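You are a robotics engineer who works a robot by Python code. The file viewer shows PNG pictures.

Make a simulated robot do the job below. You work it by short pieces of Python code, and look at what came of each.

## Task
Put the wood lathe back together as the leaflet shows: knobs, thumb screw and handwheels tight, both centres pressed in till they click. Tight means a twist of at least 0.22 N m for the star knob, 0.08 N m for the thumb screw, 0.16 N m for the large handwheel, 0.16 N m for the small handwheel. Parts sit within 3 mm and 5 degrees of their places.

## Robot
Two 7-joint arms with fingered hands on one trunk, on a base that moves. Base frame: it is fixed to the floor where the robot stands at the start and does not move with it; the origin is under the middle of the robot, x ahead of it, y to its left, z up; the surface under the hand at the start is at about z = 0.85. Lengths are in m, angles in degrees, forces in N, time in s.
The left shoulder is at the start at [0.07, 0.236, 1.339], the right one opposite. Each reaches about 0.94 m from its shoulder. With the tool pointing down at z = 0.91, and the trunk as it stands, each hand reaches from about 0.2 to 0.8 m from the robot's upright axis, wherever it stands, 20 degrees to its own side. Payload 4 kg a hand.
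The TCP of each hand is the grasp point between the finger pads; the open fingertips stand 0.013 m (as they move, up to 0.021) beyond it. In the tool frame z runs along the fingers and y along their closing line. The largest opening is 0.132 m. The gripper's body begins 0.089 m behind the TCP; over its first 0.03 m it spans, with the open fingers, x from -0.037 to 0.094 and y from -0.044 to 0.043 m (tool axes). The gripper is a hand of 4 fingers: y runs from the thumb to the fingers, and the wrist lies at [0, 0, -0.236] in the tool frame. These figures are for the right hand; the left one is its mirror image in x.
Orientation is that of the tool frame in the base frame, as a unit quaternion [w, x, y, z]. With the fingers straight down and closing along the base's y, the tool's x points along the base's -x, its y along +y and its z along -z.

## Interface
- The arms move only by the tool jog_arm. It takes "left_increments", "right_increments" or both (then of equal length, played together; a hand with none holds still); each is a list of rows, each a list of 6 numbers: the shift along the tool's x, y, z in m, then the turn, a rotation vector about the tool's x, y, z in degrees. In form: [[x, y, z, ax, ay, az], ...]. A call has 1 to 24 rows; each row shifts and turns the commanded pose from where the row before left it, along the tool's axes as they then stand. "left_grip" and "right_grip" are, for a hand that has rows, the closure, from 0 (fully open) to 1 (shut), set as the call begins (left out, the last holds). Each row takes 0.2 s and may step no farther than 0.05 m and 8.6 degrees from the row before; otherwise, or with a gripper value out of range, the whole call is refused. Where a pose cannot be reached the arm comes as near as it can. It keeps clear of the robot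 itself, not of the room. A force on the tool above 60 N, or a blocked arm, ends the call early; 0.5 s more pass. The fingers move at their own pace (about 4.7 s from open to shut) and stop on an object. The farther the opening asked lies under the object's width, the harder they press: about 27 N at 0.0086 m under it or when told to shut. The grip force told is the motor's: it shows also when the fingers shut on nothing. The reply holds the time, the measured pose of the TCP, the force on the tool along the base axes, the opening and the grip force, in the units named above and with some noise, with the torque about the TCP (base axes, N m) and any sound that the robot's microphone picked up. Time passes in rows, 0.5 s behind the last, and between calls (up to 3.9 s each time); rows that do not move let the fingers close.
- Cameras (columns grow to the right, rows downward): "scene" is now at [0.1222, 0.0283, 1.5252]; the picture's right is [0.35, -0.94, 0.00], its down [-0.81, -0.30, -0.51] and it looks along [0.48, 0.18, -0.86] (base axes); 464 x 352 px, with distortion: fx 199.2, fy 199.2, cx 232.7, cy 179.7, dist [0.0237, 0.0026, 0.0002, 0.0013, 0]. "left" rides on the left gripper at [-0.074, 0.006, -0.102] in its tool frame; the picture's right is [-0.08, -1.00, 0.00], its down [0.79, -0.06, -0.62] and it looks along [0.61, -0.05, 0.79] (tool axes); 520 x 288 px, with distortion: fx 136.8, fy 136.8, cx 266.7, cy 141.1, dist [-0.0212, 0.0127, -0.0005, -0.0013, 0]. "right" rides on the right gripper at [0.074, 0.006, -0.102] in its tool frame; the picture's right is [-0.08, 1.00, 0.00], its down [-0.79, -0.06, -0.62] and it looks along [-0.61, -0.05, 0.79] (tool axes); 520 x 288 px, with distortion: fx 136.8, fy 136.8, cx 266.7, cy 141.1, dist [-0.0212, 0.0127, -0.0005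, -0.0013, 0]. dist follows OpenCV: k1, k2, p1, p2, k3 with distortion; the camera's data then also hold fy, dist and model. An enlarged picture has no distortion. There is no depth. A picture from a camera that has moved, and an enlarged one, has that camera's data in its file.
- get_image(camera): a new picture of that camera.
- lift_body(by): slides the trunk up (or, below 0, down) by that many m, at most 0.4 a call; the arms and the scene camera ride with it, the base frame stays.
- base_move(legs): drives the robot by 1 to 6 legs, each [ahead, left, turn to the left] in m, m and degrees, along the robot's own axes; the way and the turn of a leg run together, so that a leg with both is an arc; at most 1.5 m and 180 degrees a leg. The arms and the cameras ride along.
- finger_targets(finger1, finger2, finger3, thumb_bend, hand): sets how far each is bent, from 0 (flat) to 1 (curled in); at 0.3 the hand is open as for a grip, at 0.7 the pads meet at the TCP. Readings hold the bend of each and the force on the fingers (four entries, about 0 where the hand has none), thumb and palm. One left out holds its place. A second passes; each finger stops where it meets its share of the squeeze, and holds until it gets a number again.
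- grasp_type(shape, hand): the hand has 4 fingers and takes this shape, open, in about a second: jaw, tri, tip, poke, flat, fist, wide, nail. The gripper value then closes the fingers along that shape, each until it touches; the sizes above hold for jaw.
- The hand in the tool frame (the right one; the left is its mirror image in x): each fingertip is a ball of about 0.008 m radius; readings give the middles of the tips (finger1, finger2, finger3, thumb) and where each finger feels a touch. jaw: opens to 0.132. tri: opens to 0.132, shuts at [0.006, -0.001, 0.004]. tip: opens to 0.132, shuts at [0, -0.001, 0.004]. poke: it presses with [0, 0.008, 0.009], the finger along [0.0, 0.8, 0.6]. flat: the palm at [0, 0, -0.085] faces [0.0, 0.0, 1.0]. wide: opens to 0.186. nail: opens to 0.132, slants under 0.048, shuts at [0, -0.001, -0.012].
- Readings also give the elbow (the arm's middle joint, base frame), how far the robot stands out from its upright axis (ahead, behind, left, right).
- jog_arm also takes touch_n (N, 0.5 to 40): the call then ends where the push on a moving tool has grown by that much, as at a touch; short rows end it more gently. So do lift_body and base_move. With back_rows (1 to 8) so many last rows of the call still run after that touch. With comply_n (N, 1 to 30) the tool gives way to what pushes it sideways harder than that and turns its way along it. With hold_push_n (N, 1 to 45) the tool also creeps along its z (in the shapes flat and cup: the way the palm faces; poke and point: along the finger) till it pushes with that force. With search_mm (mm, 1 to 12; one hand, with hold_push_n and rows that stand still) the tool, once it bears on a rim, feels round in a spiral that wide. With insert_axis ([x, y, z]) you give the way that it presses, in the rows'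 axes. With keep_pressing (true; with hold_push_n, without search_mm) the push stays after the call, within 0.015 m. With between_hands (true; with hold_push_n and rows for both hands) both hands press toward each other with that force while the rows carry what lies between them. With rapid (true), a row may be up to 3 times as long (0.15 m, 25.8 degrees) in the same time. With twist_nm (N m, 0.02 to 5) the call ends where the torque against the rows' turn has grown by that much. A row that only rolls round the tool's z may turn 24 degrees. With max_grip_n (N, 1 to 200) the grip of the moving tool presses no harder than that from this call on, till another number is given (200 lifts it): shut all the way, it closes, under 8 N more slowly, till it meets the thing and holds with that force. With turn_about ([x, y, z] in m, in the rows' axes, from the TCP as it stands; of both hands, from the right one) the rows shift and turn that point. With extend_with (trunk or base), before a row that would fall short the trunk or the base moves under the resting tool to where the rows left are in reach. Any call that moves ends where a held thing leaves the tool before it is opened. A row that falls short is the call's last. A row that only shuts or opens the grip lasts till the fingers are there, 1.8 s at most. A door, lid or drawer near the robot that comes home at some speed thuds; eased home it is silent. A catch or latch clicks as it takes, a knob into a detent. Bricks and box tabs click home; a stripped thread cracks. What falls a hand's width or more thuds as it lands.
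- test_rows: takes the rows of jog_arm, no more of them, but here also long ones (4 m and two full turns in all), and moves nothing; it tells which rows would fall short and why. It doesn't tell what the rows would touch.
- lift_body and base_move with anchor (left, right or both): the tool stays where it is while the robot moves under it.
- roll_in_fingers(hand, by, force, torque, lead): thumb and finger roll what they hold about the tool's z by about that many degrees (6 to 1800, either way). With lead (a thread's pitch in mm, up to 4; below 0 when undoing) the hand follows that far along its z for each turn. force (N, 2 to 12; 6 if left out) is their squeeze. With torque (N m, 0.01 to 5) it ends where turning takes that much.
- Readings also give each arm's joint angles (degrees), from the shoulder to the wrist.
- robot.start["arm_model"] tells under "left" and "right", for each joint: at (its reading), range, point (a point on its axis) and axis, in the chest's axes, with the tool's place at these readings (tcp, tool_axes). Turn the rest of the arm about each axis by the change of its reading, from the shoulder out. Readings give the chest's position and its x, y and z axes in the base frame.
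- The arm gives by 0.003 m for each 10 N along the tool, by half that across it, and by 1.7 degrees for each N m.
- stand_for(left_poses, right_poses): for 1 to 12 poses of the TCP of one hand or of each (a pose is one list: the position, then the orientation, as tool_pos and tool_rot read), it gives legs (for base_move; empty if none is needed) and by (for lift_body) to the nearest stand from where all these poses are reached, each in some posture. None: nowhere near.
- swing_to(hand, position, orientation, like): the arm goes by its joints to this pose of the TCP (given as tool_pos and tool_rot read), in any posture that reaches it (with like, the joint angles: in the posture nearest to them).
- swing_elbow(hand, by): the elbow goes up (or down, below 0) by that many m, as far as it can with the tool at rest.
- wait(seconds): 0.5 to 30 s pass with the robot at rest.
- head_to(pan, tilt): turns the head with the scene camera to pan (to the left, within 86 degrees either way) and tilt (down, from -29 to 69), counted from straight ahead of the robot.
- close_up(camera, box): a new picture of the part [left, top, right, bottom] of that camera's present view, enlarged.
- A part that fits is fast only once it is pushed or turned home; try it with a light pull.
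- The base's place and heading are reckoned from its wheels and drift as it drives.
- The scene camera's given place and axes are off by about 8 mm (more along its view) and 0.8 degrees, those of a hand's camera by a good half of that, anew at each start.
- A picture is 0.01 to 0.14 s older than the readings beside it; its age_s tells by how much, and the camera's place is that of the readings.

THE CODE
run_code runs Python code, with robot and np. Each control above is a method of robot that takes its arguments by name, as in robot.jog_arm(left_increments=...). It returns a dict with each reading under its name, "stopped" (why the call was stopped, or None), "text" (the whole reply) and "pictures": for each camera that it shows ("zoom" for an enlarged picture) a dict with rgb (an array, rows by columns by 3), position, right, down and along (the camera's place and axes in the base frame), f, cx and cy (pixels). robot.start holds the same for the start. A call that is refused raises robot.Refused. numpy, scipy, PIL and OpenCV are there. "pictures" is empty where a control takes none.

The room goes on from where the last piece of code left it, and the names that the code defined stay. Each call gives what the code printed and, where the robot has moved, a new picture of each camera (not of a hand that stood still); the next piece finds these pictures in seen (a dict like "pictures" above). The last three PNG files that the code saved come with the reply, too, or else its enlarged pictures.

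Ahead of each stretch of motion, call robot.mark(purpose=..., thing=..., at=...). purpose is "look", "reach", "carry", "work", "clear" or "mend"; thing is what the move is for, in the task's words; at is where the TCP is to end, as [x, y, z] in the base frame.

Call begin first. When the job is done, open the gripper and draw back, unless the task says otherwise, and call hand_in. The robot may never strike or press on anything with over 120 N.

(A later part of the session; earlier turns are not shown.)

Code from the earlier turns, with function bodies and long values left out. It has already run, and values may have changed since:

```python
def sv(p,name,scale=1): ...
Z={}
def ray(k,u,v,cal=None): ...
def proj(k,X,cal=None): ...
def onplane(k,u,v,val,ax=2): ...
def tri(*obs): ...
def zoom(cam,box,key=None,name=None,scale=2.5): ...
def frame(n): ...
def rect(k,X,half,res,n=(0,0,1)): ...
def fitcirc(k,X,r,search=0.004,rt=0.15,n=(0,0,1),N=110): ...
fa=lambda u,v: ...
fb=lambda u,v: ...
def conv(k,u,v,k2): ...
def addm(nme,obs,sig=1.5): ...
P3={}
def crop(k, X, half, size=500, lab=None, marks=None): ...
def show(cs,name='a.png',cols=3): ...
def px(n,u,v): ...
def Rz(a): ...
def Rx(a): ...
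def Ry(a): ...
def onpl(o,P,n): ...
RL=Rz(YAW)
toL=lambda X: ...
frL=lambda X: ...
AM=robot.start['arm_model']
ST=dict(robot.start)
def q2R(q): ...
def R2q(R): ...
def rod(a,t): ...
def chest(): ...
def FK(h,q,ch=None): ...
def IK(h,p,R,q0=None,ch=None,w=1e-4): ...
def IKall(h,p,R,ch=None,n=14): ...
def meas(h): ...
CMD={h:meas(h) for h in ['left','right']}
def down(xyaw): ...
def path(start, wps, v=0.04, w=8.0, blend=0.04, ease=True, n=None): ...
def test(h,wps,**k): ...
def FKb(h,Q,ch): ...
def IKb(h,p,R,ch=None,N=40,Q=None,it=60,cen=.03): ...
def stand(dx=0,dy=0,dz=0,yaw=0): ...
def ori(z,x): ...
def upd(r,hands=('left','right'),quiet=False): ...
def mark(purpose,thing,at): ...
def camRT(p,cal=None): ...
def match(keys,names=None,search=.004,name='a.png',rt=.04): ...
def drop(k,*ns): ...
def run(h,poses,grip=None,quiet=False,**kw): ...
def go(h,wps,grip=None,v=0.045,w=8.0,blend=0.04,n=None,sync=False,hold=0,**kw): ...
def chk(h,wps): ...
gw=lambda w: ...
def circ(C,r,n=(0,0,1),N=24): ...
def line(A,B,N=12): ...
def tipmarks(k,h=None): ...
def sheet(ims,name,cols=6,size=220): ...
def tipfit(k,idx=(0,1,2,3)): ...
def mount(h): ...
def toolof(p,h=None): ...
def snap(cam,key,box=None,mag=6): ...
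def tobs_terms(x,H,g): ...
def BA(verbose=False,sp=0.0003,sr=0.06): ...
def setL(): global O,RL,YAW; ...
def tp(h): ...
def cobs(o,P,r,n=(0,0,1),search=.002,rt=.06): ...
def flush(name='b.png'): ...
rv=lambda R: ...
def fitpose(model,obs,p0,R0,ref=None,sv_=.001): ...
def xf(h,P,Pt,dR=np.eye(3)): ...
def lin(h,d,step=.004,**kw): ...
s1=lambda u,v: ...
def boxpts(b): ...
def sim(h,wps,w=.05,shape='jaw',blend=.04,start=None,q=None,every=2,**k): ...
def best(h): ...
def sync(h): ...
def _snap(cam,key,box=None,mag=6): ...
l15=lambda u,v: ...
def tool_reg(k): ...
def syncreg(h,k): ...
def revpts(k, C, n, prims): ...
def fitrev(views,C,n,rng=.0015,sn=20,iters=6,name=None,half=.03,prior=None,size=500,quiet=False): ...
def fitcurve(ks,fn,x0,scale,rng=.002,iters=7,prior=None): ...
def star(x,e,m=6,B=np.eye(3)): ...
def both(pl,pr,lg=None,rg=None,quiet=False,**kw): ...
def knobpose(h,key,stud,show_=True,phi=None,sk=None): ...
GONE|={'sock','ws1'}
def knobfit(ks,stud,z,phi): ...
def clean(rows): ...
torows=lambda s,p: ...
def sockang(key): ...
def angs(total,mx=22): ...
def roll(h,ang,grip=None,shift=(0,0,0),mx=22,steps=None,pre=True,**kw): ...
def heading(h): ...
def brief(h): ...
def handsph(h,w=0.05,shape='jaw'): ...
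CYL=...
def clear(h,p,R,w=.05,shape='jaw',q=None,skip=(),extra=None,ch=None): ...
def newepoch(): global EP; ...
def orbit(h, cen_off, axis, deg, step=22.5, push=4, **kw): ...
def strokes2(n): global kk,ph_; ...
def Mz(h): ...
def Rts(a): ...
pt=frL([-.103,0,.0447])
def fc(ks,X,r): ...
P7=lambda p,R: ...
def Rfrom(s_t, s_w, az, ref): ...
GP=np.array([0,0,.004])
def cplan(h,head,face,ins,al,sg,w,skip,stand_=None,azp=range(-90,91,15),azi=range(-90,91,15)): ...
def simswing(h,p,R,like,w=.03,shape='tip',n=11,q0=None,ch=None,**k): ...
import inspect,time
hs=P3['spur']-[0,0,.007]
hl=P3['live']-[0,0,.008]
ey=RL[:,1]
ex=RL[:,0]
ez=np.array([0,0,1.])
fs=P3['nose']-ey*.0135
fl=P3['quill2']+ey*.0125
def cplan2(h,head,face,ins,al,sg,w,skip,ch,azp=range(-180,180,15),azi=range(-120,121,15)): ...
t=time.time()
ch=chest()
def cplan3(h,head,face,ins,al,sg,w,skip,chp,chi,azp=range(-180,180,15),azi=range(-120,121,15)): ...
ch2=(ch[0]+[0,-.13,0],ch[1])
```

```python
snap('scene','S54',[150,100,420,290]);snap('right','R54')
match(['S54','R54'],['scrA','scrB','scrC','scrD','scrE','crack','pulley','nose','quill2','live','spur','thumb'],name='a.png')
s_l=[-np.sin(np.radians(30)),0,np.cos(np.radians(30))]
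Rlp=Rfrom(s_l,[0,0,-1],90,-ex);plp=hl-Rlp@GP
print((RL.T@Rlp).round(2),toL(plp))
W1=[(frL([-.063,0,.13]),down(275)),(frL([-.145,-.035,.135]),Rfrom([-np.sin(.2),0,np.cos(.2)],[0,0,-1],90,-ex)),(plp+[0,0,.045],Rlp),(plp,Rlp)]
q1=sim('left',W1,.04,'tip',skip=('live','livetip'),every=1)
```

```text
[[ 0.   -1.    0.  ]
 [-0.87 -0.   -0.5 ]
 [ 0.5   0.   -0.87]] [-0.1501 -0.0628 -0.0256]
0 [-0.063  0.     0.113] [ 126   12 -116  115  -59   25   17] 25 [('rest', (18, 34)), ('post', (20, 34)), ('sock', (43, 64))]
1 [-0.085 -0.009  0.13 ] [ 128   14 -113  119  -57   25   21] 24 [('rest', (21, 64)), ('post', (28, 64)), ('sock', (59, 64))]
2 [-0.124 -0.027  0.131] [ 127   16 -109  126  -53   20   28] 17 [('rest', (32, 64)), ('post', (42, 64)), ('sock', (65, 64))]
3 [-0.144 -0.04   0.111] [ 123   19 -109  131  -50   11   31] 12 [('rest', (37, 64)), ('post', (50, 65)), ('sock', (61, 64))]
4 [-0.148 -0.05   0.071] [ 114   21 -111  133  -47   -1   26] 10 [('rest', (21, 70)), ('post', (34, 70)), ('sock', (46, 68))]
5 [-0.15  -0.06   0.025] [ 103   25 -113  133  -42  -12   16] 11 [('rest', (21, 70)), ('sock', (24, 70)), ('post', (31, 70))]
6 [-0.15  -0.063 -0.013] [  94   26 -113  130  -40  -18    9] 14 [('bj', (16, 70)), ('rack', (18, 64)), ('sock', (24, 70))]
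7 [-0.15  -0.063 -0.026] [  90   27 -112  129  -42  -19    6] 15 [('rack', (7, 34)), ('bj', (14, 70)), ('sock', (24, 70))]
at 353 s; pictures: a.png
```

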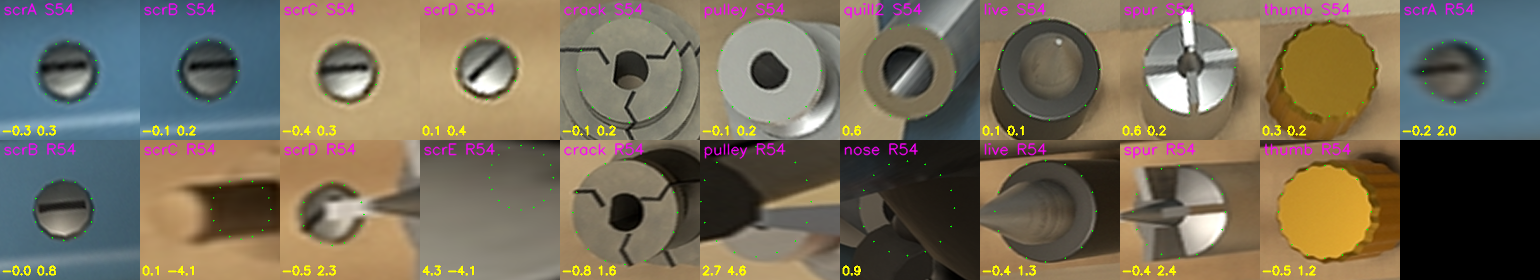

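```python
drop('R54','scrA','scrC','scrD','scrE','pulley','nose','spur');BA()
sync('left');p0,R0=CMD['left']
mark('clear','tool rest',p0+[0,0,.035])
run('left',[(p0,R0)],grip=gw(.040))
mark('reach','live centre',plp)
go('left',[(p0+[0,0,.042],R0)]+W1[1:3],blend=.025)
snap('left','L55');snap('scene','S55',[150,100,420,290]);snap('right','R55')
match(['S55','L55'],['scrA','scrB','scrC','scrD','scrE','crack','pulley','quill2','live','spur','thumb'],name='a.png')
```

```text
scene [5.5 1.9 2.4] [ 0.32 -0.38  0.09] +- [0.4 0.5 0.3] [0.04 0.04 0.03]
left [ 2.8 -0.6  0.5] [-0.13 -0.24  0.34] +- [0.2 0.2 0.3] [0.04 0.04 0.03]
right [2.1 1.3 1.4] [ 0.19  0.04 -0.14] +- [0.2 0.2 0.3] [0.05 0.04 0.04]
ET {0: array([ 1.11,  1.97, -0.07]), 1: array([ 0.19, -0.39, -0.03])}
cost 202 654 {'L52': (0.19, 0.044), 'S52': (0.03, 0.021), 'R52': (0.4, 0.081), 'S54': (0.06, 0.019), 'R54': (0.38, 0.068)}
t 354.9 stopped: None {'left_mean force': [-0.2, 0.1, 0.2], 'right_mean force': [-0.15, 0.0, -0.14], "left joints allow a turn about the tool's z of": [200.0, -160.0]}
  left pos [0.4627 0.2146 1.0177] L [-0.0617 -0.001   0.0918] err mm [ 0.6 -1.1 -0.3] deg [-0.   0.1  0.1] F [0.8, 0.2, 1.1] M [-0.02, 0.01, -0.04] w 0.0402 g 0.1 [0.0, 0.1, 0.0, 0.1, 0.0, 0.1] q [ 123   11 -116  115  -60   21   17]
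t 356.8 stopped: None {"left joints allow a turn about the tool's z of": [190.0, -160.0]}
  left pos [0.3783 0.1438 0.9464] L [-0.1522 -0.0637  0.0205] err mm [-2.  -1.1  1.1] deg [0.  0.2 0.1] F [-1.1, 0.3, 1.3] M [-0.04, 0.0, -0.03] w 0.0399 g 0.1 [0.0, 0.0, 0.1, 0.0, 0.0, 0.0] q [ 103   24 -116  133  -38  -14   15]
at 357 s; pictures: scene, left, a.png
```

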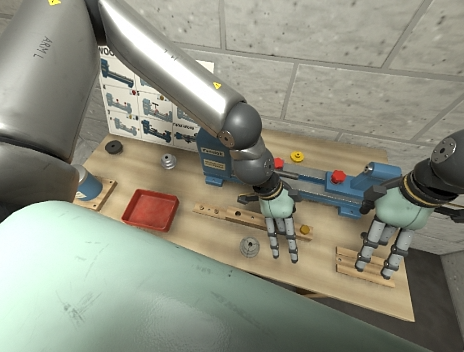

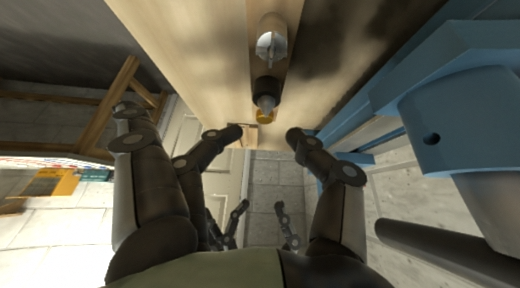

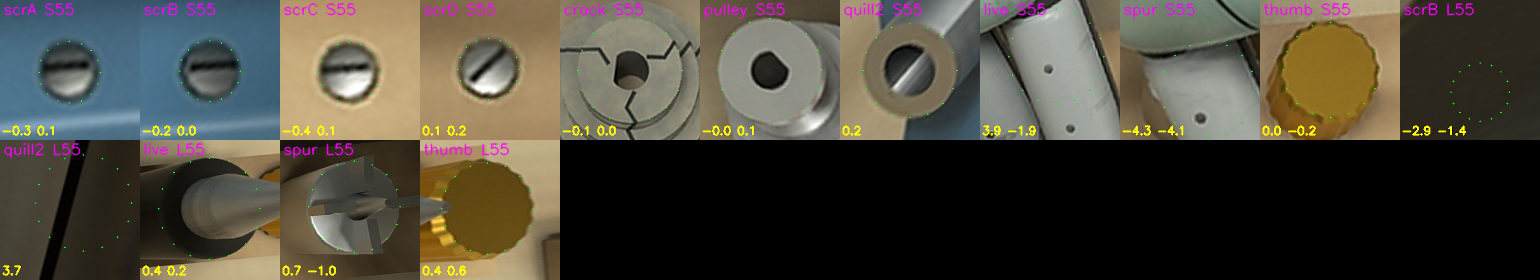

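```python
drop('S55','live','spur');drop('L55','scrB','quill2','spur');BA(['live','thumb'])
hole=frL([-.079,0,.0447])
show([crop('L55',hole,.012,marks=[circ(hole,.003,ex)]),crop('L55',P3['live'],.035,marks=[circ(P3['live'],.0147),circ(P3['live']-[0,0,.02],.0147)]),crop('R55',hole,.02,marks=[circ(hole,.003,ex)]),crop('S55',frL([-.063,0,.089]),.07,marks=[line(frL([-.063,-.055,.089]),frL([-.063,.055,.089]))]),crop('R55',P3['thumb'],.025,marks=[circ(P3['thumb'],.012),circ(P3['thumb']-[0,0,.0148],.012)]),crop('L55',P3['spur'],.03,marks=[circ(P3['spur'],.0101),circ(P3['spur']-[0,0,.0205],.0101)])],'a.png')
```

```text
scene [5.5 2.  2.4] [ 0.32 -0.38  0.08] +- [0.4 0.5 0.3] [0.04 0.03 0.03]
left [ 2.8 -0.6  0.5] [-0.13 -0.24  0.34] +- [0.2 0.2 0.2] [0.04 0.04 0.03]
right [2.1 1.3 1.4] [ 0.19  0.05 -0.15] +- [0.2 0.2 0.3] [0.05 0.04 0.04]
ET {0: array([ 1.16,  1.96, -0.07]), 1: array([ 0.24, -0.38, -0.03])}
thumb [0.3852 0.0929 0.8994] L [-0.1501 -0.115  -0.0265] [0.2 0.2 0.3] {'R52': 0.3, 'S54': 0.4, 'R54': 0.5, 'S55': 0.4, 'L55': 0.4}
live [0.3805 0.143  0.905 ] L [-0.1501 -0.0647 -0.0209] [0.2 0.2 0.3] {'R52': 0.1, 'L52': 0.1, 'S54': 0.1, 'R54': 0.0, 'L55': 0.4}
cost 206 674 {'R52': (0.42, 0.083), 'S54': (0.06, 0.018), 'R54': (0.4, 0.07), 'L55': (0.27, 0.031), 'S55': (0.07, 0.011)}
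at 357 s; pictures: a.png
```

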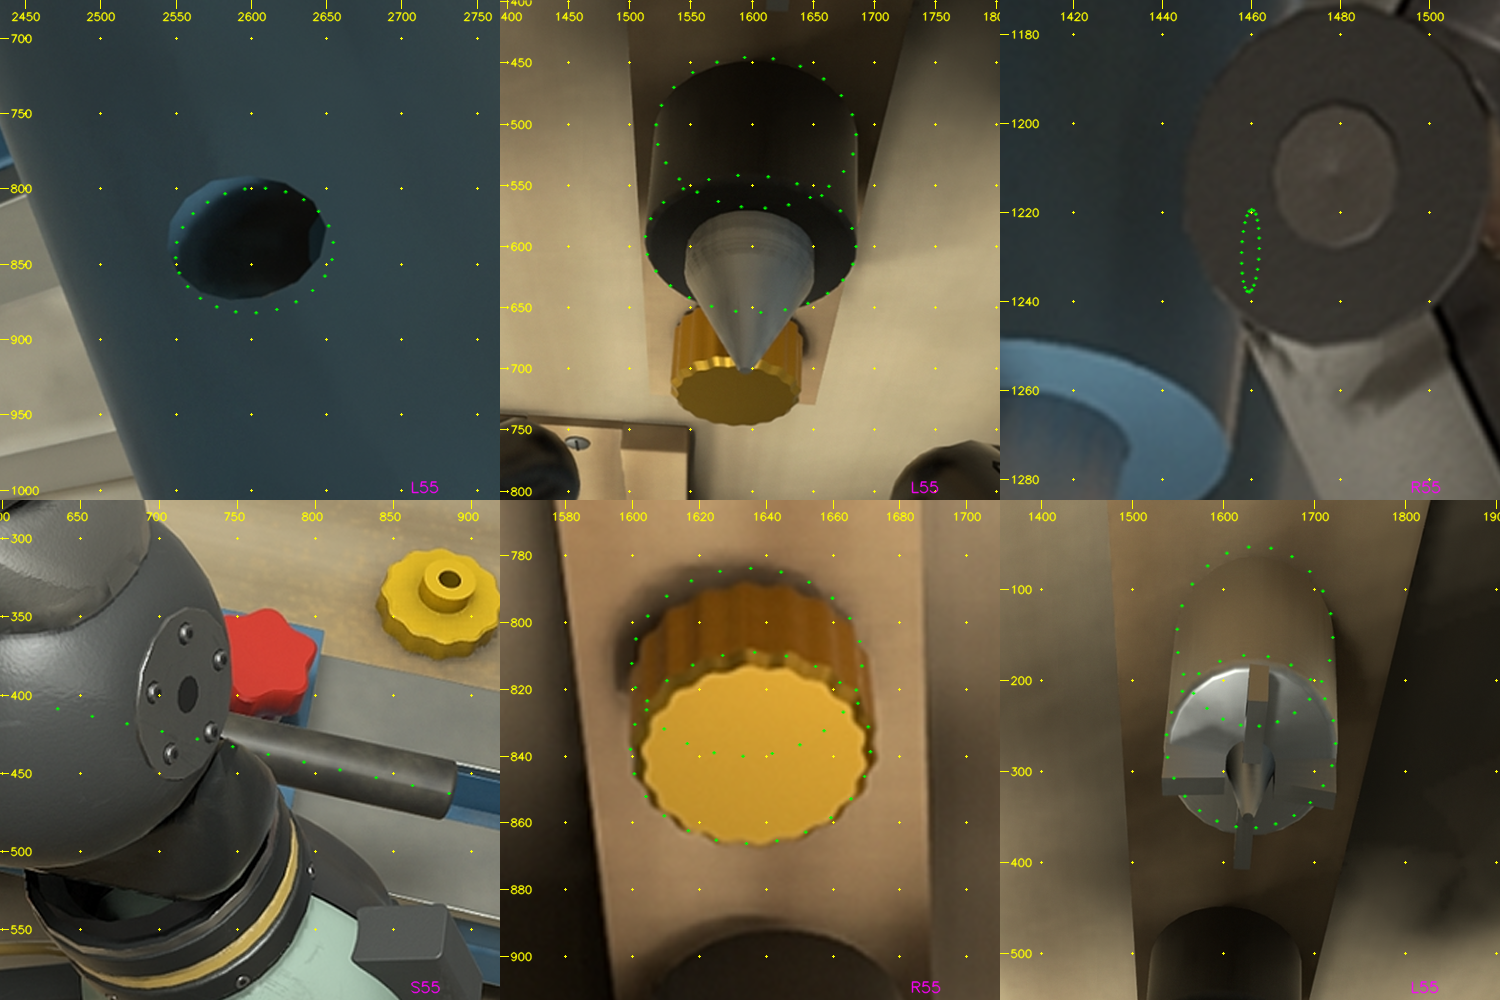

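```python
syncreg('left','L55');hl=P3['live']-[0,0,.0085];plp=hl-Rlp@GP
print(np.array(ST['left_fingertips']))
go('left',[(plp,Rlp)],v=.018)
snap('left','L56')
match(['L56'],['live','thumb','spur'],name='b.png')
show([crop('L56',hl,.04,750,marks=tipmarks('L56')+[circ(P3['live'],.0147),circ(P3['live']-[0,0,.02],.0147)]),crop('L56',hole,.012,750,marks=[circ(hole,.003,ex)])],'a.png')
```

```text
[[-0.0235  0.0988 -0.0093]
 [-0.0004  0.0277  0.0048]
 [ 0.0227  0.1032 -0.0114]
 [ 0.0002 -0.0291  0.0026]]
t 357.9 stopped: None {"left joints allow a turn about the tool's z of": [190.0, -170.0]}
  left pos [0.3812 0.1463 0.8989] L [-0.1491 -0.0615 -0.027 ] err mm [ 0.9  1.3 -1. ] deg [0.  0.2 0.1] F [0.0, 0.9, -0.2] M [0.0, 0.03, -0.03] w 0.0399 g 0.1 [0.0, 0.0, 0.0, 0.1, 0.0, 0.1] q [  96   24 -119  129  -35  -18    8]
at 358 s; pictures: scene, left, b.png, a.png
```

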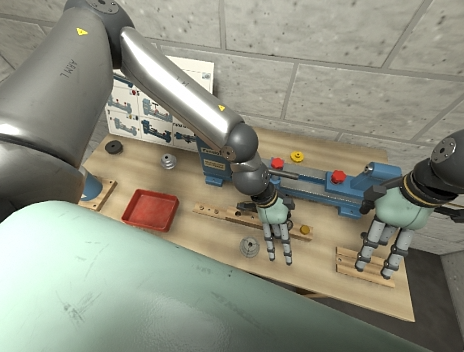

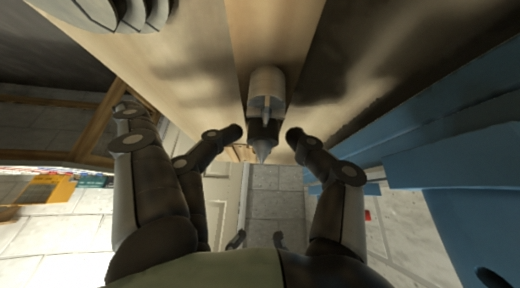

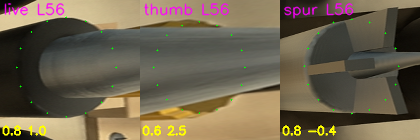

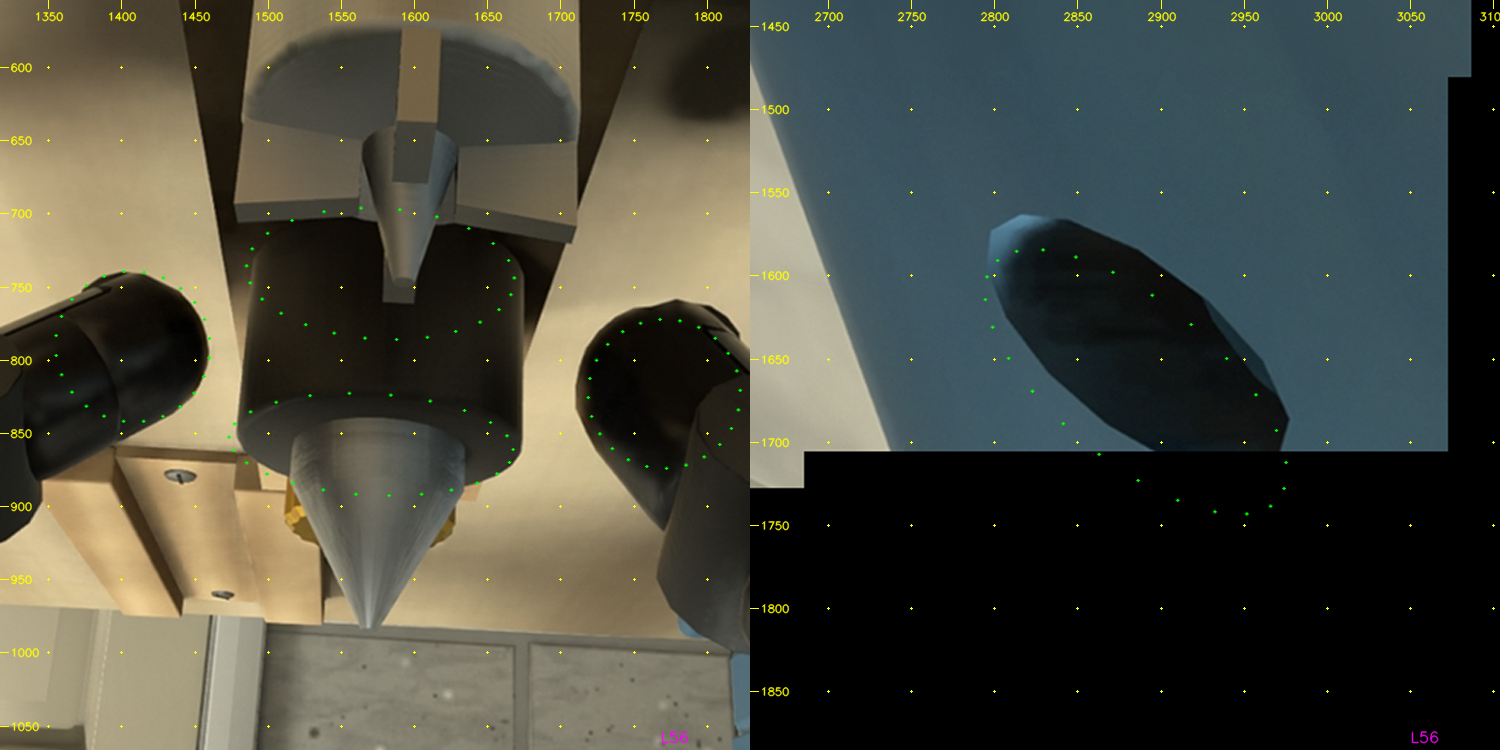

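```python
drop('L56','live','thumb','spur');print(toL(Z['L56']['tool'][0]),toL(plp))
p,R=CMD['left']
run('left',[(p-ey*.0006,R)]*8,grip=1,max_grip_n=26)
print(np.array(ST['left_fingertips']),ST.get('left_touch'))
snap('left','L57',[200,70,330,190])
show([crop('L57',hl,.04,750,marks=tipmarks('L57')+[circ(P3['live'],.0147),circ(P3['live']-[0,0,.02],.0147)])],'a.png')
```

```text
[-0.1482 -0.0629 -0.0269] [-0.1501 -0.0627 -0.026 ]
t 360.5 stopped: None {'left_mean force': [-0.81, 0.06, 0.0], 'left_touch': [None, [0.0003, 0.0148, 0.0048], None, [0.0015, -0.0149, 0.0031]], 'right_mean force': [-0.11, 0.03, 0.12], "left joints allow a turn about the tool's z of": [190.0, -170.0]}
  left pos [0.3808 0.1463 0.8986] L [-0.1495 -0.0614 -0.0273] err mm [ 0.4  1.9 -1.3] deg [-0.1  0.3  0.2] F [-1.2, 0.5, 0.2] M [-0.02, 0.03, 0.0] w 0.0249 g 25.7 [0.0, 24.4, 0.0, 0.1, 23.0, 0.0] q [  96   24 -119  129  -35  -18    8]
[[-0.0224  0.0874 -0.0003]
 [ 0.0004  0.0201  0.0052]
 [ 0.0231  0.0806  0.0023]
 [ 0.0007 -0.0212  0.0027]] [None, [0.0003, 0.0148, 0.0048], None, [0.0015, -0.0149, 0.0031]]
at 361 s; pictures: scene, left, a.png
```

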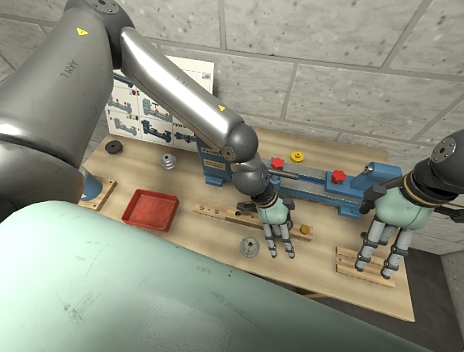

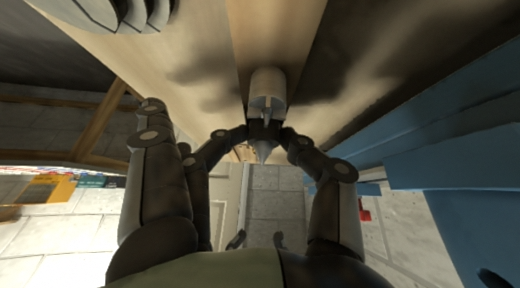

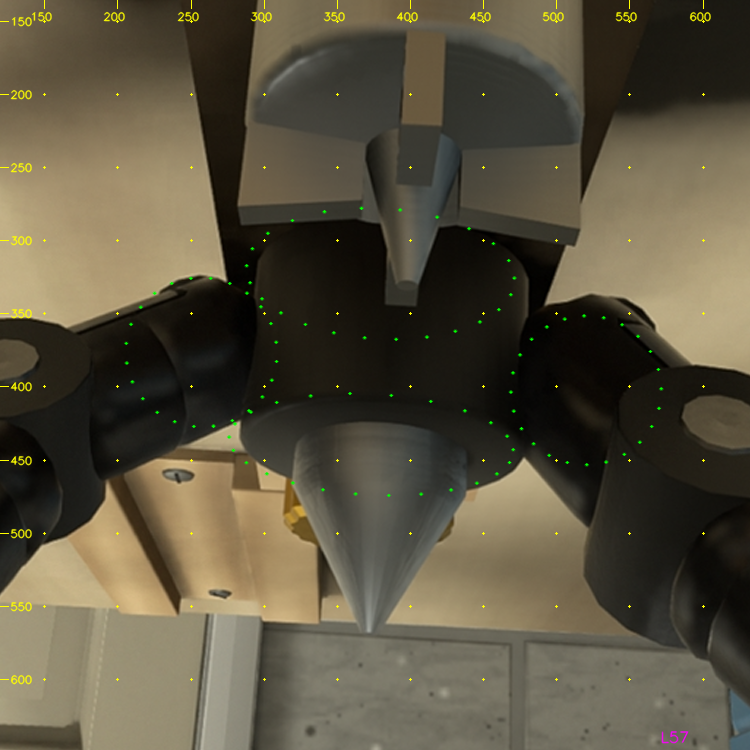

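```python
pL0,RL0=best('left')
HL=RL0.T@(P3['live']-pL0);NL=RL0.T@np.array([0,0,-1.]);print(HL,NL)
for n in ('live','livetip'): CYL.pop(n,None)
GONE.add('live') if isinstance(GONE,set) else GONE.append('live')
exl=np.array([[*(HL+NL*s),r] for s,r in ((-.012,.006),(.01,.016),(.03,.006),(.045,.006))])
for az in (-30,0,15,30):
    Rli=Rfrom(s_l,-ey,az,ez);Q,mg,pts=IKb('left',fl+ey*.04-Rli@GP,Rli);print(az,[(Q[i].round().astype(int).tolist(),int(mg[i]),pts[i][3].round(2).tolist()) for i in (0,8,16)])
Rli=Rfrom(s_l,-ey,15,ez)
pw=frL([.02,-.05,.18])
for sgn in (1,-1):
    print(sgn)
    Rm=Rlp@Rz(sgn*85)
    W=[(pL0+[0,0,.06],Rlp),(pL0+[0,0,.17],Rlp),(frL([-.08,-.06,.19]),Rm),(pw,Rli)]
    sim('left',W,.025,'tip',extra=exl,every=3)
```

```text
[ 0.0054  0.001  -0.0042] [-0.4997 -0.004   0.8662]
-30 [([99, 24, -124, 95, 4, 30, -155], 17, [0.43, 0.55, 1.3]), ([99, 24, -123, 95, 4, 30, -155], 16, [0.43, 0.55, 1.3]), ([55, 20, -51, 88, -67, 12, 167], 5, [0.39, 0.53, 1.09])]
0 [([54, 26, -56, 104, -55, -5, 152], 20, [0.38, 0.56, 1.1]), ([113, 18, -140, 108, 17, 5, -172], 0, [0.42, 0.52, 1.38]), ([108, 22, -133, 108, 9, 6, 172], -67, [0.42, 0.54, 1.36])]
15 [([50, 27, -55, 111, -51, -15, 139], 32, [0.36, 0.57, 1.08]), ([120, 9, -147, 112, 29, -9, -172], -60, [0.42, 0.47, 1.42]), ([19, -23, -20, 107, 84, -115, -54], -67, [0.23, 0.29, 0.98])]
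30 [([41, 25, -50, 115, -47, -26, 120], 28, [0.33, 0.56, 1.04]), ([104, 25, -130, 117, 10, -18, 152], 17, [0.42, 0.56, 1.33]), ([-66, 147, 47, 119, 13, -19, 153], -134, [0.39, 0.6, 1.37])]
1
0 [-0.149 -0.062 -0.005] [  96   26 -114  130  -40  -16   10] 13 [('rack', (-6, 77)), ('bj', (19, 70)), ('table', (25, 77))]
3 [-0.149 -0.062  0.11 ] [ 109   29 -102  136  -49   -2   24] 8 [('rest', (46, 68)), ('post', (62, 69)), ('sock', (78, 65))]
6 [-0.138 -0.062  0.143] [ 114   30 -101  135  -48    4    4] 9 [('rest', (58, 77)), ('post', (83, 77)), ('sock', (86, 77))]
9 [-0.113 -0.061  0.167] [ 117   32 -101  131  -48   10  -22] 13 [('rest', (45, 77)), ('post', (75, 77)), ('sock', (89, 77))]
12 [-0.095 -0.06   0.178] [ 119   32 -102  127  -47   13  -47] 16 [('rest', (44, 24)), ('post', (48, 24)), ('sock', (72, 24))]
15 [-0.075 -0.059  0.184] [ 120   33 -103  126  -47   13  -72] 18 [('rest', (37, 24)), ('post', (44, 24)), ('spindle', (73, 14))]
18 [-0.054 -0.057  0.187] [ 118   36 -103  128  -45    5  -96] 15 [('rest', (35, 54)), ('post', (41, 54)), ('spindle', (65, 44))]
21 [-0.032 -0.055  0.185] [ 112   42 -102  129  -40   -2 -124] 14 [('spindle', (71, 44)), ('rest', (72, 54)), ('post', (74, 54))]
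24 [-0.011 -0.053  0.183] [ 107   47 -104  128  -31   -3 -156] 15 [('rest', (82, 75)), ('head', (94, 13)), ('spindle', (98, 50))]
27 [ 0.011 -0.051  0.181] [ 126   40 -138  124    2    4 -172] -39 [('head', (75, 13)), ('spindle', (81, 13)), ('rest', (84, 64))]
29 [ 0.02 -0.05  0.18] [ 131   32 -147  120   18    8 -172] -74 [('head', (69, 13)), ('spindle', (77, 13)), ('rest', (84, 69))]
-1
0 [-0.149 -0.062 -0.005] [  96   26 -114  131  -40  -16   10] 13 [('rack', (-6, 77)), ('bj', (19, 70)), ('sock', (25, 70))]
3 [-0.149 -0.062  0.11 ] [ 109   29 -102  136  -49   -2   24] 8 [('rest', (46, 68)), ('post', (63, 69)), ('sock', (79, 65))]
6 [-0.138 -0.062  0.144] [113  31 -99 134 -49   4  46] 9 [('rest', (54, 64)), ('post', (74, 68)), ('sock', (91, 64))]
9 [-0.113 -0.061  0.168] [116  32 -99 130 -50  10  67] 13 [('rest', (58, 64)), ('post', (75, 64)), ('sock', (98, 64))]
12 [-0.091 -0.06   0.179] [117  32 -99 127 -50  13  88] 17 [('rest', (61, 77)), ('post', (77, 64)), ('sock', (103, 64))]
15 [-0.069 -0.059  0.185] [ 115   34 -100  123  -48   16  106] 20 [('rest', (62, 77)), ('post', (78, 64)), ('sock', (106, 64))]
18 [-0.045 -0.056  0.186] [108  41 -98 121 -43  16 119] 23 [('rest', (64, 64)), ('post', (79, 64)), ('sock', (106, 64))]
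21 [-0.018 -0.054  0.184] [ 99  47 -94 120 -38  14 134] 24 [('rest', (68, 64)), ('post', (82, 68)), ('head', (98, 4))]
24 [ 0.008 -0.051  0.181] [ 88  51 -87 120 -34   9 149] 22 [('head', (77, 13)), ('rest', (79, 64)), ('spindle', (86, 13))]
26 [ 0.02 -0.05  0.18] [ 80  51 -79 120 -35   5 155] 16 [('head', (69, 13)), ('spindle', (77, 13)), ('rest', (84, 69))]
at 361 s; pictures: none, as the robot has not moved
```

```python
def hh(pl,pr,wl,wr,ql=None,qr=None,el=None,er=None):
    o=[]
    for h,(p,R),w,q,e in (('left',pl,wl,ql,el),('right',pr,wr,qr,er)):
        S=handsph(h,w,'tip');S=S if e is None else np.vstack([S,e]);C=p+S[:,:3]@R.T;r=S[:,3]
        if q is not None: pts=FK(h,q)[2];C=np.vstack([C,line(pts[3],pts[4],8)]);r=np.r_[r,[.055]*8]
        o.append((C,r))
    D=np.linalg.norm(o[0][0][:,None]-o[1][0][None],axis=2)-o[0][1][:,None]-o[1][1][None];return round(D.min()*1000),np.unravel_index(D.argmin(),D.shape)
def simboth(pl,pr,wl,wr,el=None,er=None,every=2,skl=(),skr=(),ql=None,qr=None):
    n=max(len(pl),len(pr));pl=pl+[pl[-1]]*(n-len(pl));pr=pr+[pr[-1]]*(n-len(pr));ql=np.array(ST['left_joint angles']) if ql is None else ql;qr=np.array(ST['right_joint angles']) if qr is None else qr
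    for i in range(n):
        Q,ml,_=IKb('left',*pl[i],Q=[ql],it=14);ql=Q[0];Q,mr,_=IKb('right',*pr[i],Q=[qr],it=14);qr=Q[0]
        if i%every==0 or i==n-1: print(i,toL(pl[i][0]).round(3),int(ml[0]),clear('left',*pl[i],wl,'tip',ql,skl,el)[0],'|',toL(pr[i][0]).round(3),int(mr[0]),clear('right',*pr[i],wr,'tip',qr,skr,er)[0],'hh',hh(pl[i],pr[i],wl,wr,ql,qr,el,er)[0])
    return ql,qr
Rli=Rfrom(s_l,-ey,22,ez);pw=frL([.03,-.06,.175])
sync('left');sync('right');p,R=CMD['left']
pl=[(p+[0,0,z],R) for z in (.005,.015,.028,.045)]
pl+=path(pl[-1],[(p+[0,0,.15]+ey*.015,Rlp),(frL([-.075,-.04,.18]),Rlp@Rz(-85)),(pw,Rli)],.045,8,.05)
pts_=P3['thumb']-[0,0,.0015]
pr_=path(CMD['right'],[(pts_+[0,0,.04],down(275))],.03,8)
pr=[CMD['right']]*(len(pl)-len(pr_)+1)+pr_
qL,qR=simboth(pl,pr,.025,.034,exl)
print(qL.round(),qR.round())
```

```text
0 [-0.149 -0.062 -0.022] 15 ('rack', (-6, 76)) | [-0.145 -0.209  0.09 ] 4 ('barrel', (69, 70)) hh 120
2 [-0.149 -0.062  0.001] 13 ('rack', (-2, 77)) | [-0.145 -0.209  0.09 ] 4 ('barrel', (69, 70)) hh 109
4 [-0.149 -0.059  0.04 ] 10 ('rest', (17, 70)) | [-0.145 -0.209  0.09 ] 4 ('barrel', (69, 70)) hh 94
6 [-0.148 -0.052  0.091] 7 ('rest', (33, 69)) | [-0.145 -0.209  0.09 ] 4 ('barrel', (69, 70)) hh 94
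8 [-0.14  -0.048  0.117] 7 ('rest', (41, 65)) | [-0.145 -0.209  0.09 ] 4 ('barrel', (69, 70)) hh 78
10 [-0.125 -0.045  0.14 ] 9 ('rest', (42, 64)) | [-0.145 -0.209  0.09 ] 4 ('barrel', (69, 70)) hh 61
12 [-0.107 -0.043  0.155] 12 ('rest', (44, 64)) | [-0.145 -0.209  0.09 ] 4 ('barrel', (69, 70)) hh 44
14 [-0.092 -0.043  0.164] 15 ('rest', (47, 77)) | [-0.145 -0.209  0.09 ] 4 ('barrel', (69, 70)) hh 35
16 [-0.076 -0.043  0.171] 18 ('rest', (45, 77)) | [-0.145 -0.209  0.09 ] 4 ('barrel', (69, 70)) hh 40
18 [-0.059 -0.044  0.176] 20 ('rest', (48, 77)) | [-0.145 -0.209  0.09 ] 4 ('barrel', (69, 70)) hh 57
20 [-0.041 -0.047  0.178] 22 ('rest', (56, 64)) | [-0.145 -0.209  0.09 ] 4 ('barrel', (69, 70)) hh 87
22 [-0.022 -0.05   0.177] 23 ('rest', (60, 64)) | [-0.145 -0.209  0.09 ] 4 ('barrel', (69, 70)) hh 115
24 [-0.002 -0.054  0.177] 23 ('rest', (67, 64)) | [-0.145 -0.199  0.082] 4 ('barrel', (70, 70)) hh 117
26 [ 0.017 -0.058  0.176] 24 ('rest', (71, 70)) | [-0.148 -0.16   0.05 ] 6 ('thumb', (73, 34)) hh 118
28 [ 0.03  -0.06   0.175] 22 ('head', (73, 13)) | [-0.15  -0.121  0.017] 9 ('thumb', (33, 34)) hh 100
29 [ 0.03  -0.06   0.175] 23 ('head', (73, 13)) | [-0.15  -0.115  0.012] 9 ('thumb', (28, 34)) hh 98
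[ 79.  50. -81. 120. -32.   0. 149.] [ 114.   23. -121.  134.  -60.    3.   10.]
at 361 s; pictures: none, as the robot has not moved
```

```python
mark('carry','live centre',pw)
run('left',pl[:22])
mark('reach','thumb screw',pts_)
both(pl[22:],pr[22:],rg=gw(.034))
snap('left','L58');snap('scene','S58',[150,60,420,290]);snap('right','R58')
match(['S58','R58','L58'],['scrA','scrB','scrC','scrD','scrE','crack','pulley','quill2','nose','yhub','spur','thumb'],name='a.png')
```

```text
t 365.5 stopped: None {'left_touch': [None, [0.0009, 0.015, 0.0056], None, [0.0008, -0.014, 0.003]], "left joints allow a turn about the tool's z of": [300.0, -50.0]}
  left pos [0.4955 0.1709 1.1055] L [-0.033  -0.0475  0.1796] err mm [-1.4  0.6  1.8] deg [-0.1  0.  -0.3] F [-0.4, 1.1, -0.9] M [-0.02, -0.01, -0.02] w 0.0248 g 25.9 [0.1, 23.8, 0.0, 0.0, 24.7, 0.0] q [106  44 -99 122 -40  14 119]
t 368.2 stopped: None {'left_touch': [None, [0.0013, 0.0148, 0.0045], None, [0.0003, -0.0148, 0.0032]], "left joints allow a turn about the tool's z of": [330.0, -20.0], "right joints allow a turn about the tool's z of": [160.0, -180.0]}
  left pos [0.5587 0.1654 1.102 ] L [ 0.0294 -0.0588  0.1761] err mm [-0.7  1.1  1.1] deg [-0.1 -0.2 -0.3] F [1.2, 0.5, -0.9] M [0.0, 0.0, -0.05] w 0.0246 g 25.5 [0.1, 23.5, 0.0, 0.0, 24.0, 0.0] q [ 90  51 -95 121 -23   1 152]
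  right pos [0.3856 0.0918 0.9376] L [-0.1498 -0.1161  0.0117] err mm [ 0.4 -1.1 -0.3] deg [0.1 0.1 0.2] F [-0.1, -0.8, 0.3] M [-0.01, 0.0, 0.01] w 0.033 g 0.1 [0.1, 0.0, 0.0, 0.0, 0.1, 0.1] q [ 110   26 -117  134  -65    1    9]
at 368 s; pictures: scene, right, left, a.png
```

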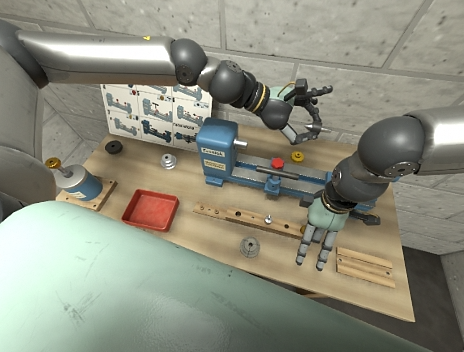

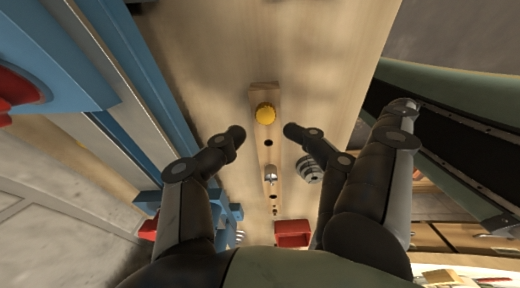

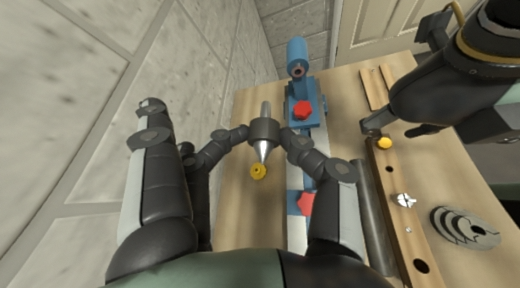

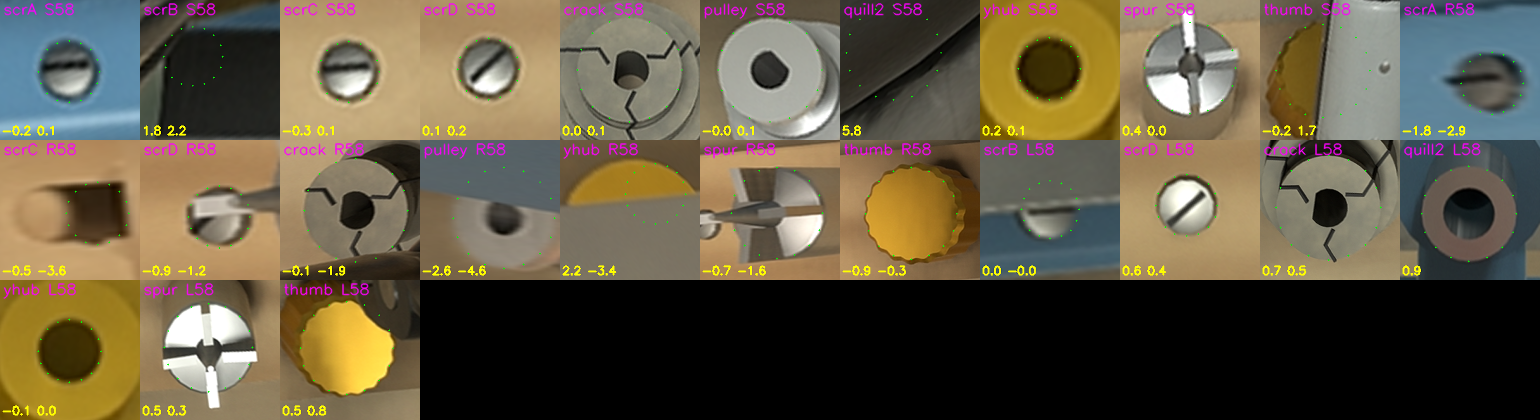

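```python
drop('S58','scrB','quill2','thumb');drop('R58','scrA','scrC','pulley','yhub','scrD');drop('L58','scrB','thumb');BA(['thumb','quill2','yhub','spur'])
T=P3['thumb'];pl_,Rl_=tool_reg('L58');C=pl_+Rl_@HL;n=Rl_@NL
mk=[circ(T,.012),circ(T-[0,0,.012],.012)];ml=[circ(C,.0147,n),circ(C+n*.02,.0147,n),circ(C+n*.045,.006,n),C-n*.019]
bar=[circ(frL([-.063,s*.055,.089]),.008,ey) for s in (-1,1)]
show([crop('R58',T-[0,0,.006],.022,marks=mk),crop('L58',T-[0,0,.006],.022,marks=mk),crop('L58',C+n*.013,.04,marks=ml),crop('S58',C+n*.013,.04,marks=ml),crop('S58',frL([-.063,0,.07]),.07,marks=bar+[circ(hole,.003,ex)]),crop('S58',hole,.02,marks=[circ(hole,.003,ex)])],'a.png')
```

```text
scene [5.4 2.1 2.4] [ 0.32 -0.38  0.09] +- [0.4 0.5 0.3] [0.04 0.03 0.03]
left [ 2.8 -0.8  0.5] [-0.14 -0.24  0.33] +- [0.2 0.2 0.2] [0.04 0.03 0.03]
right [2.  1.2 1.4] [ 0.17  0.04 -0.14] +- [0.2 0.2 0.2] [0.04 0.04 0.04]
ET {0: array([ 1.04,  2.05, -0.07]), 1: array([ 0.19, -0.33, -0.03])}
yhub [0.665  0.1603 0.873 ] L [ 0.1348 -0.0737 -0.0529] [0.2 0.2 0.3] {'R43': 0.4, 'S48': 0.0, 'S51': 0.1, 'S58': 0.1, 'L58': 0.5}
thumb [0.3851 0.093  0.8993] L [-0.1502 -0.1149 -0.0267] [0.2 0.2 0.3] {'S54': 0.4, 'R54': 0.3, 'S55': 0.5, 'L55': 0.4, 'R58': 1.1}
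quill2 [0.5438 0.0061 1.0257] L [-0.0001 -0.2161  0.0998] [0.2 0.2 0.3] {'S51': 0.1, 'S52': 0.1, 'S54': 0.3, 'S55': 0.1, 'L58': 0.4}
spur [0.3755 0.1978 0.9045] L [-0.1501 -0.0097 -0.0214] [0.2 0.2 0.3] {'L52': 0.3, 'S54': 0.4, 'S58': 0.5, 'R58': 0.2, 'L58': 0.2}
cost 229 704 {'L55': (0.3, 0.035), 'S55': (0.07, 0.008), 'L58': (0.39, 0.036), 'S58': (0.07, 0.019), 'R58': (0.66, 0.098)}
at 368 s; pictures: a.png
```

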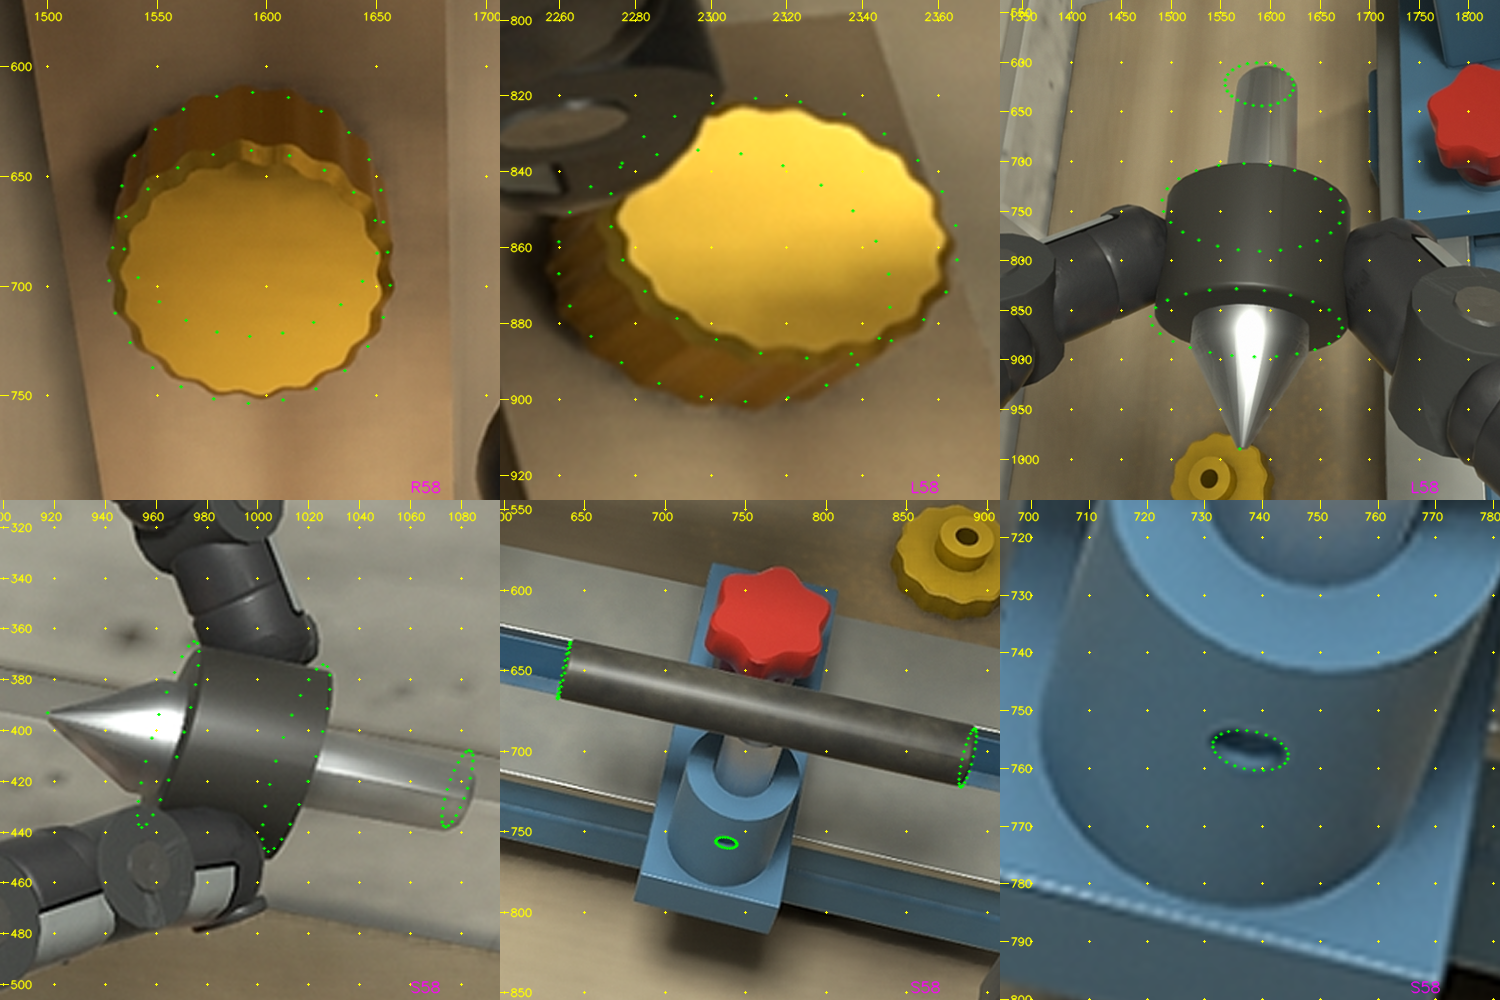

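```python
X,e=tri(('L55',2597,832),('S58',737.6,756.2));print(toL(X),e)
syncreg('right','R58');pts_=P3['thumb']-[0,0,.0004]
mark('reach','thumb screw',pts_)
go('right',[(pts_,down(275))],v=.016)
snap('right','R59');match(['R59'],['thumb','spur','crack'],name='b.png')
print(toL(Z['R59']['tool'][0]),toL(pts_))
show([crop('R59',T-[0,0,.006],.04,750,marks=mk+tipmarks('R59'))],'a.png')
```

```text
[-0.0783 -0.0001  0.0437] [0.2685 0.2685]
t 369.4 stopped: None {'left_touch': [None, [0.0017, 0.0153, 0.0054], None, [0.0018, -0.0144, 0.0037]], "right joints allow a turn about the tool's z of": [160.0, -180.0]}
  right pos [0.3855 0.0944 0.8985] L [-0.1496 -0.1135 -0.0274] err mm [ 0.4  1.4 -0.4] deg [-0.3 -0.2 -0.4] F [-0.4, 0.1, 0.2] M [0.02, 0.01, 0.0] w 0.033 g 0.0 [0.0, 0.0, 0.0, 0.0, 0.1, 0.0] q [ 105   24 -119  132  -64   -5    8]
[-0.1504 -0.1142 -0.0268] [-0.1502 -0.1149 -0.0271]
at 369 s; pictures: scene, right, b.png, a.png
```

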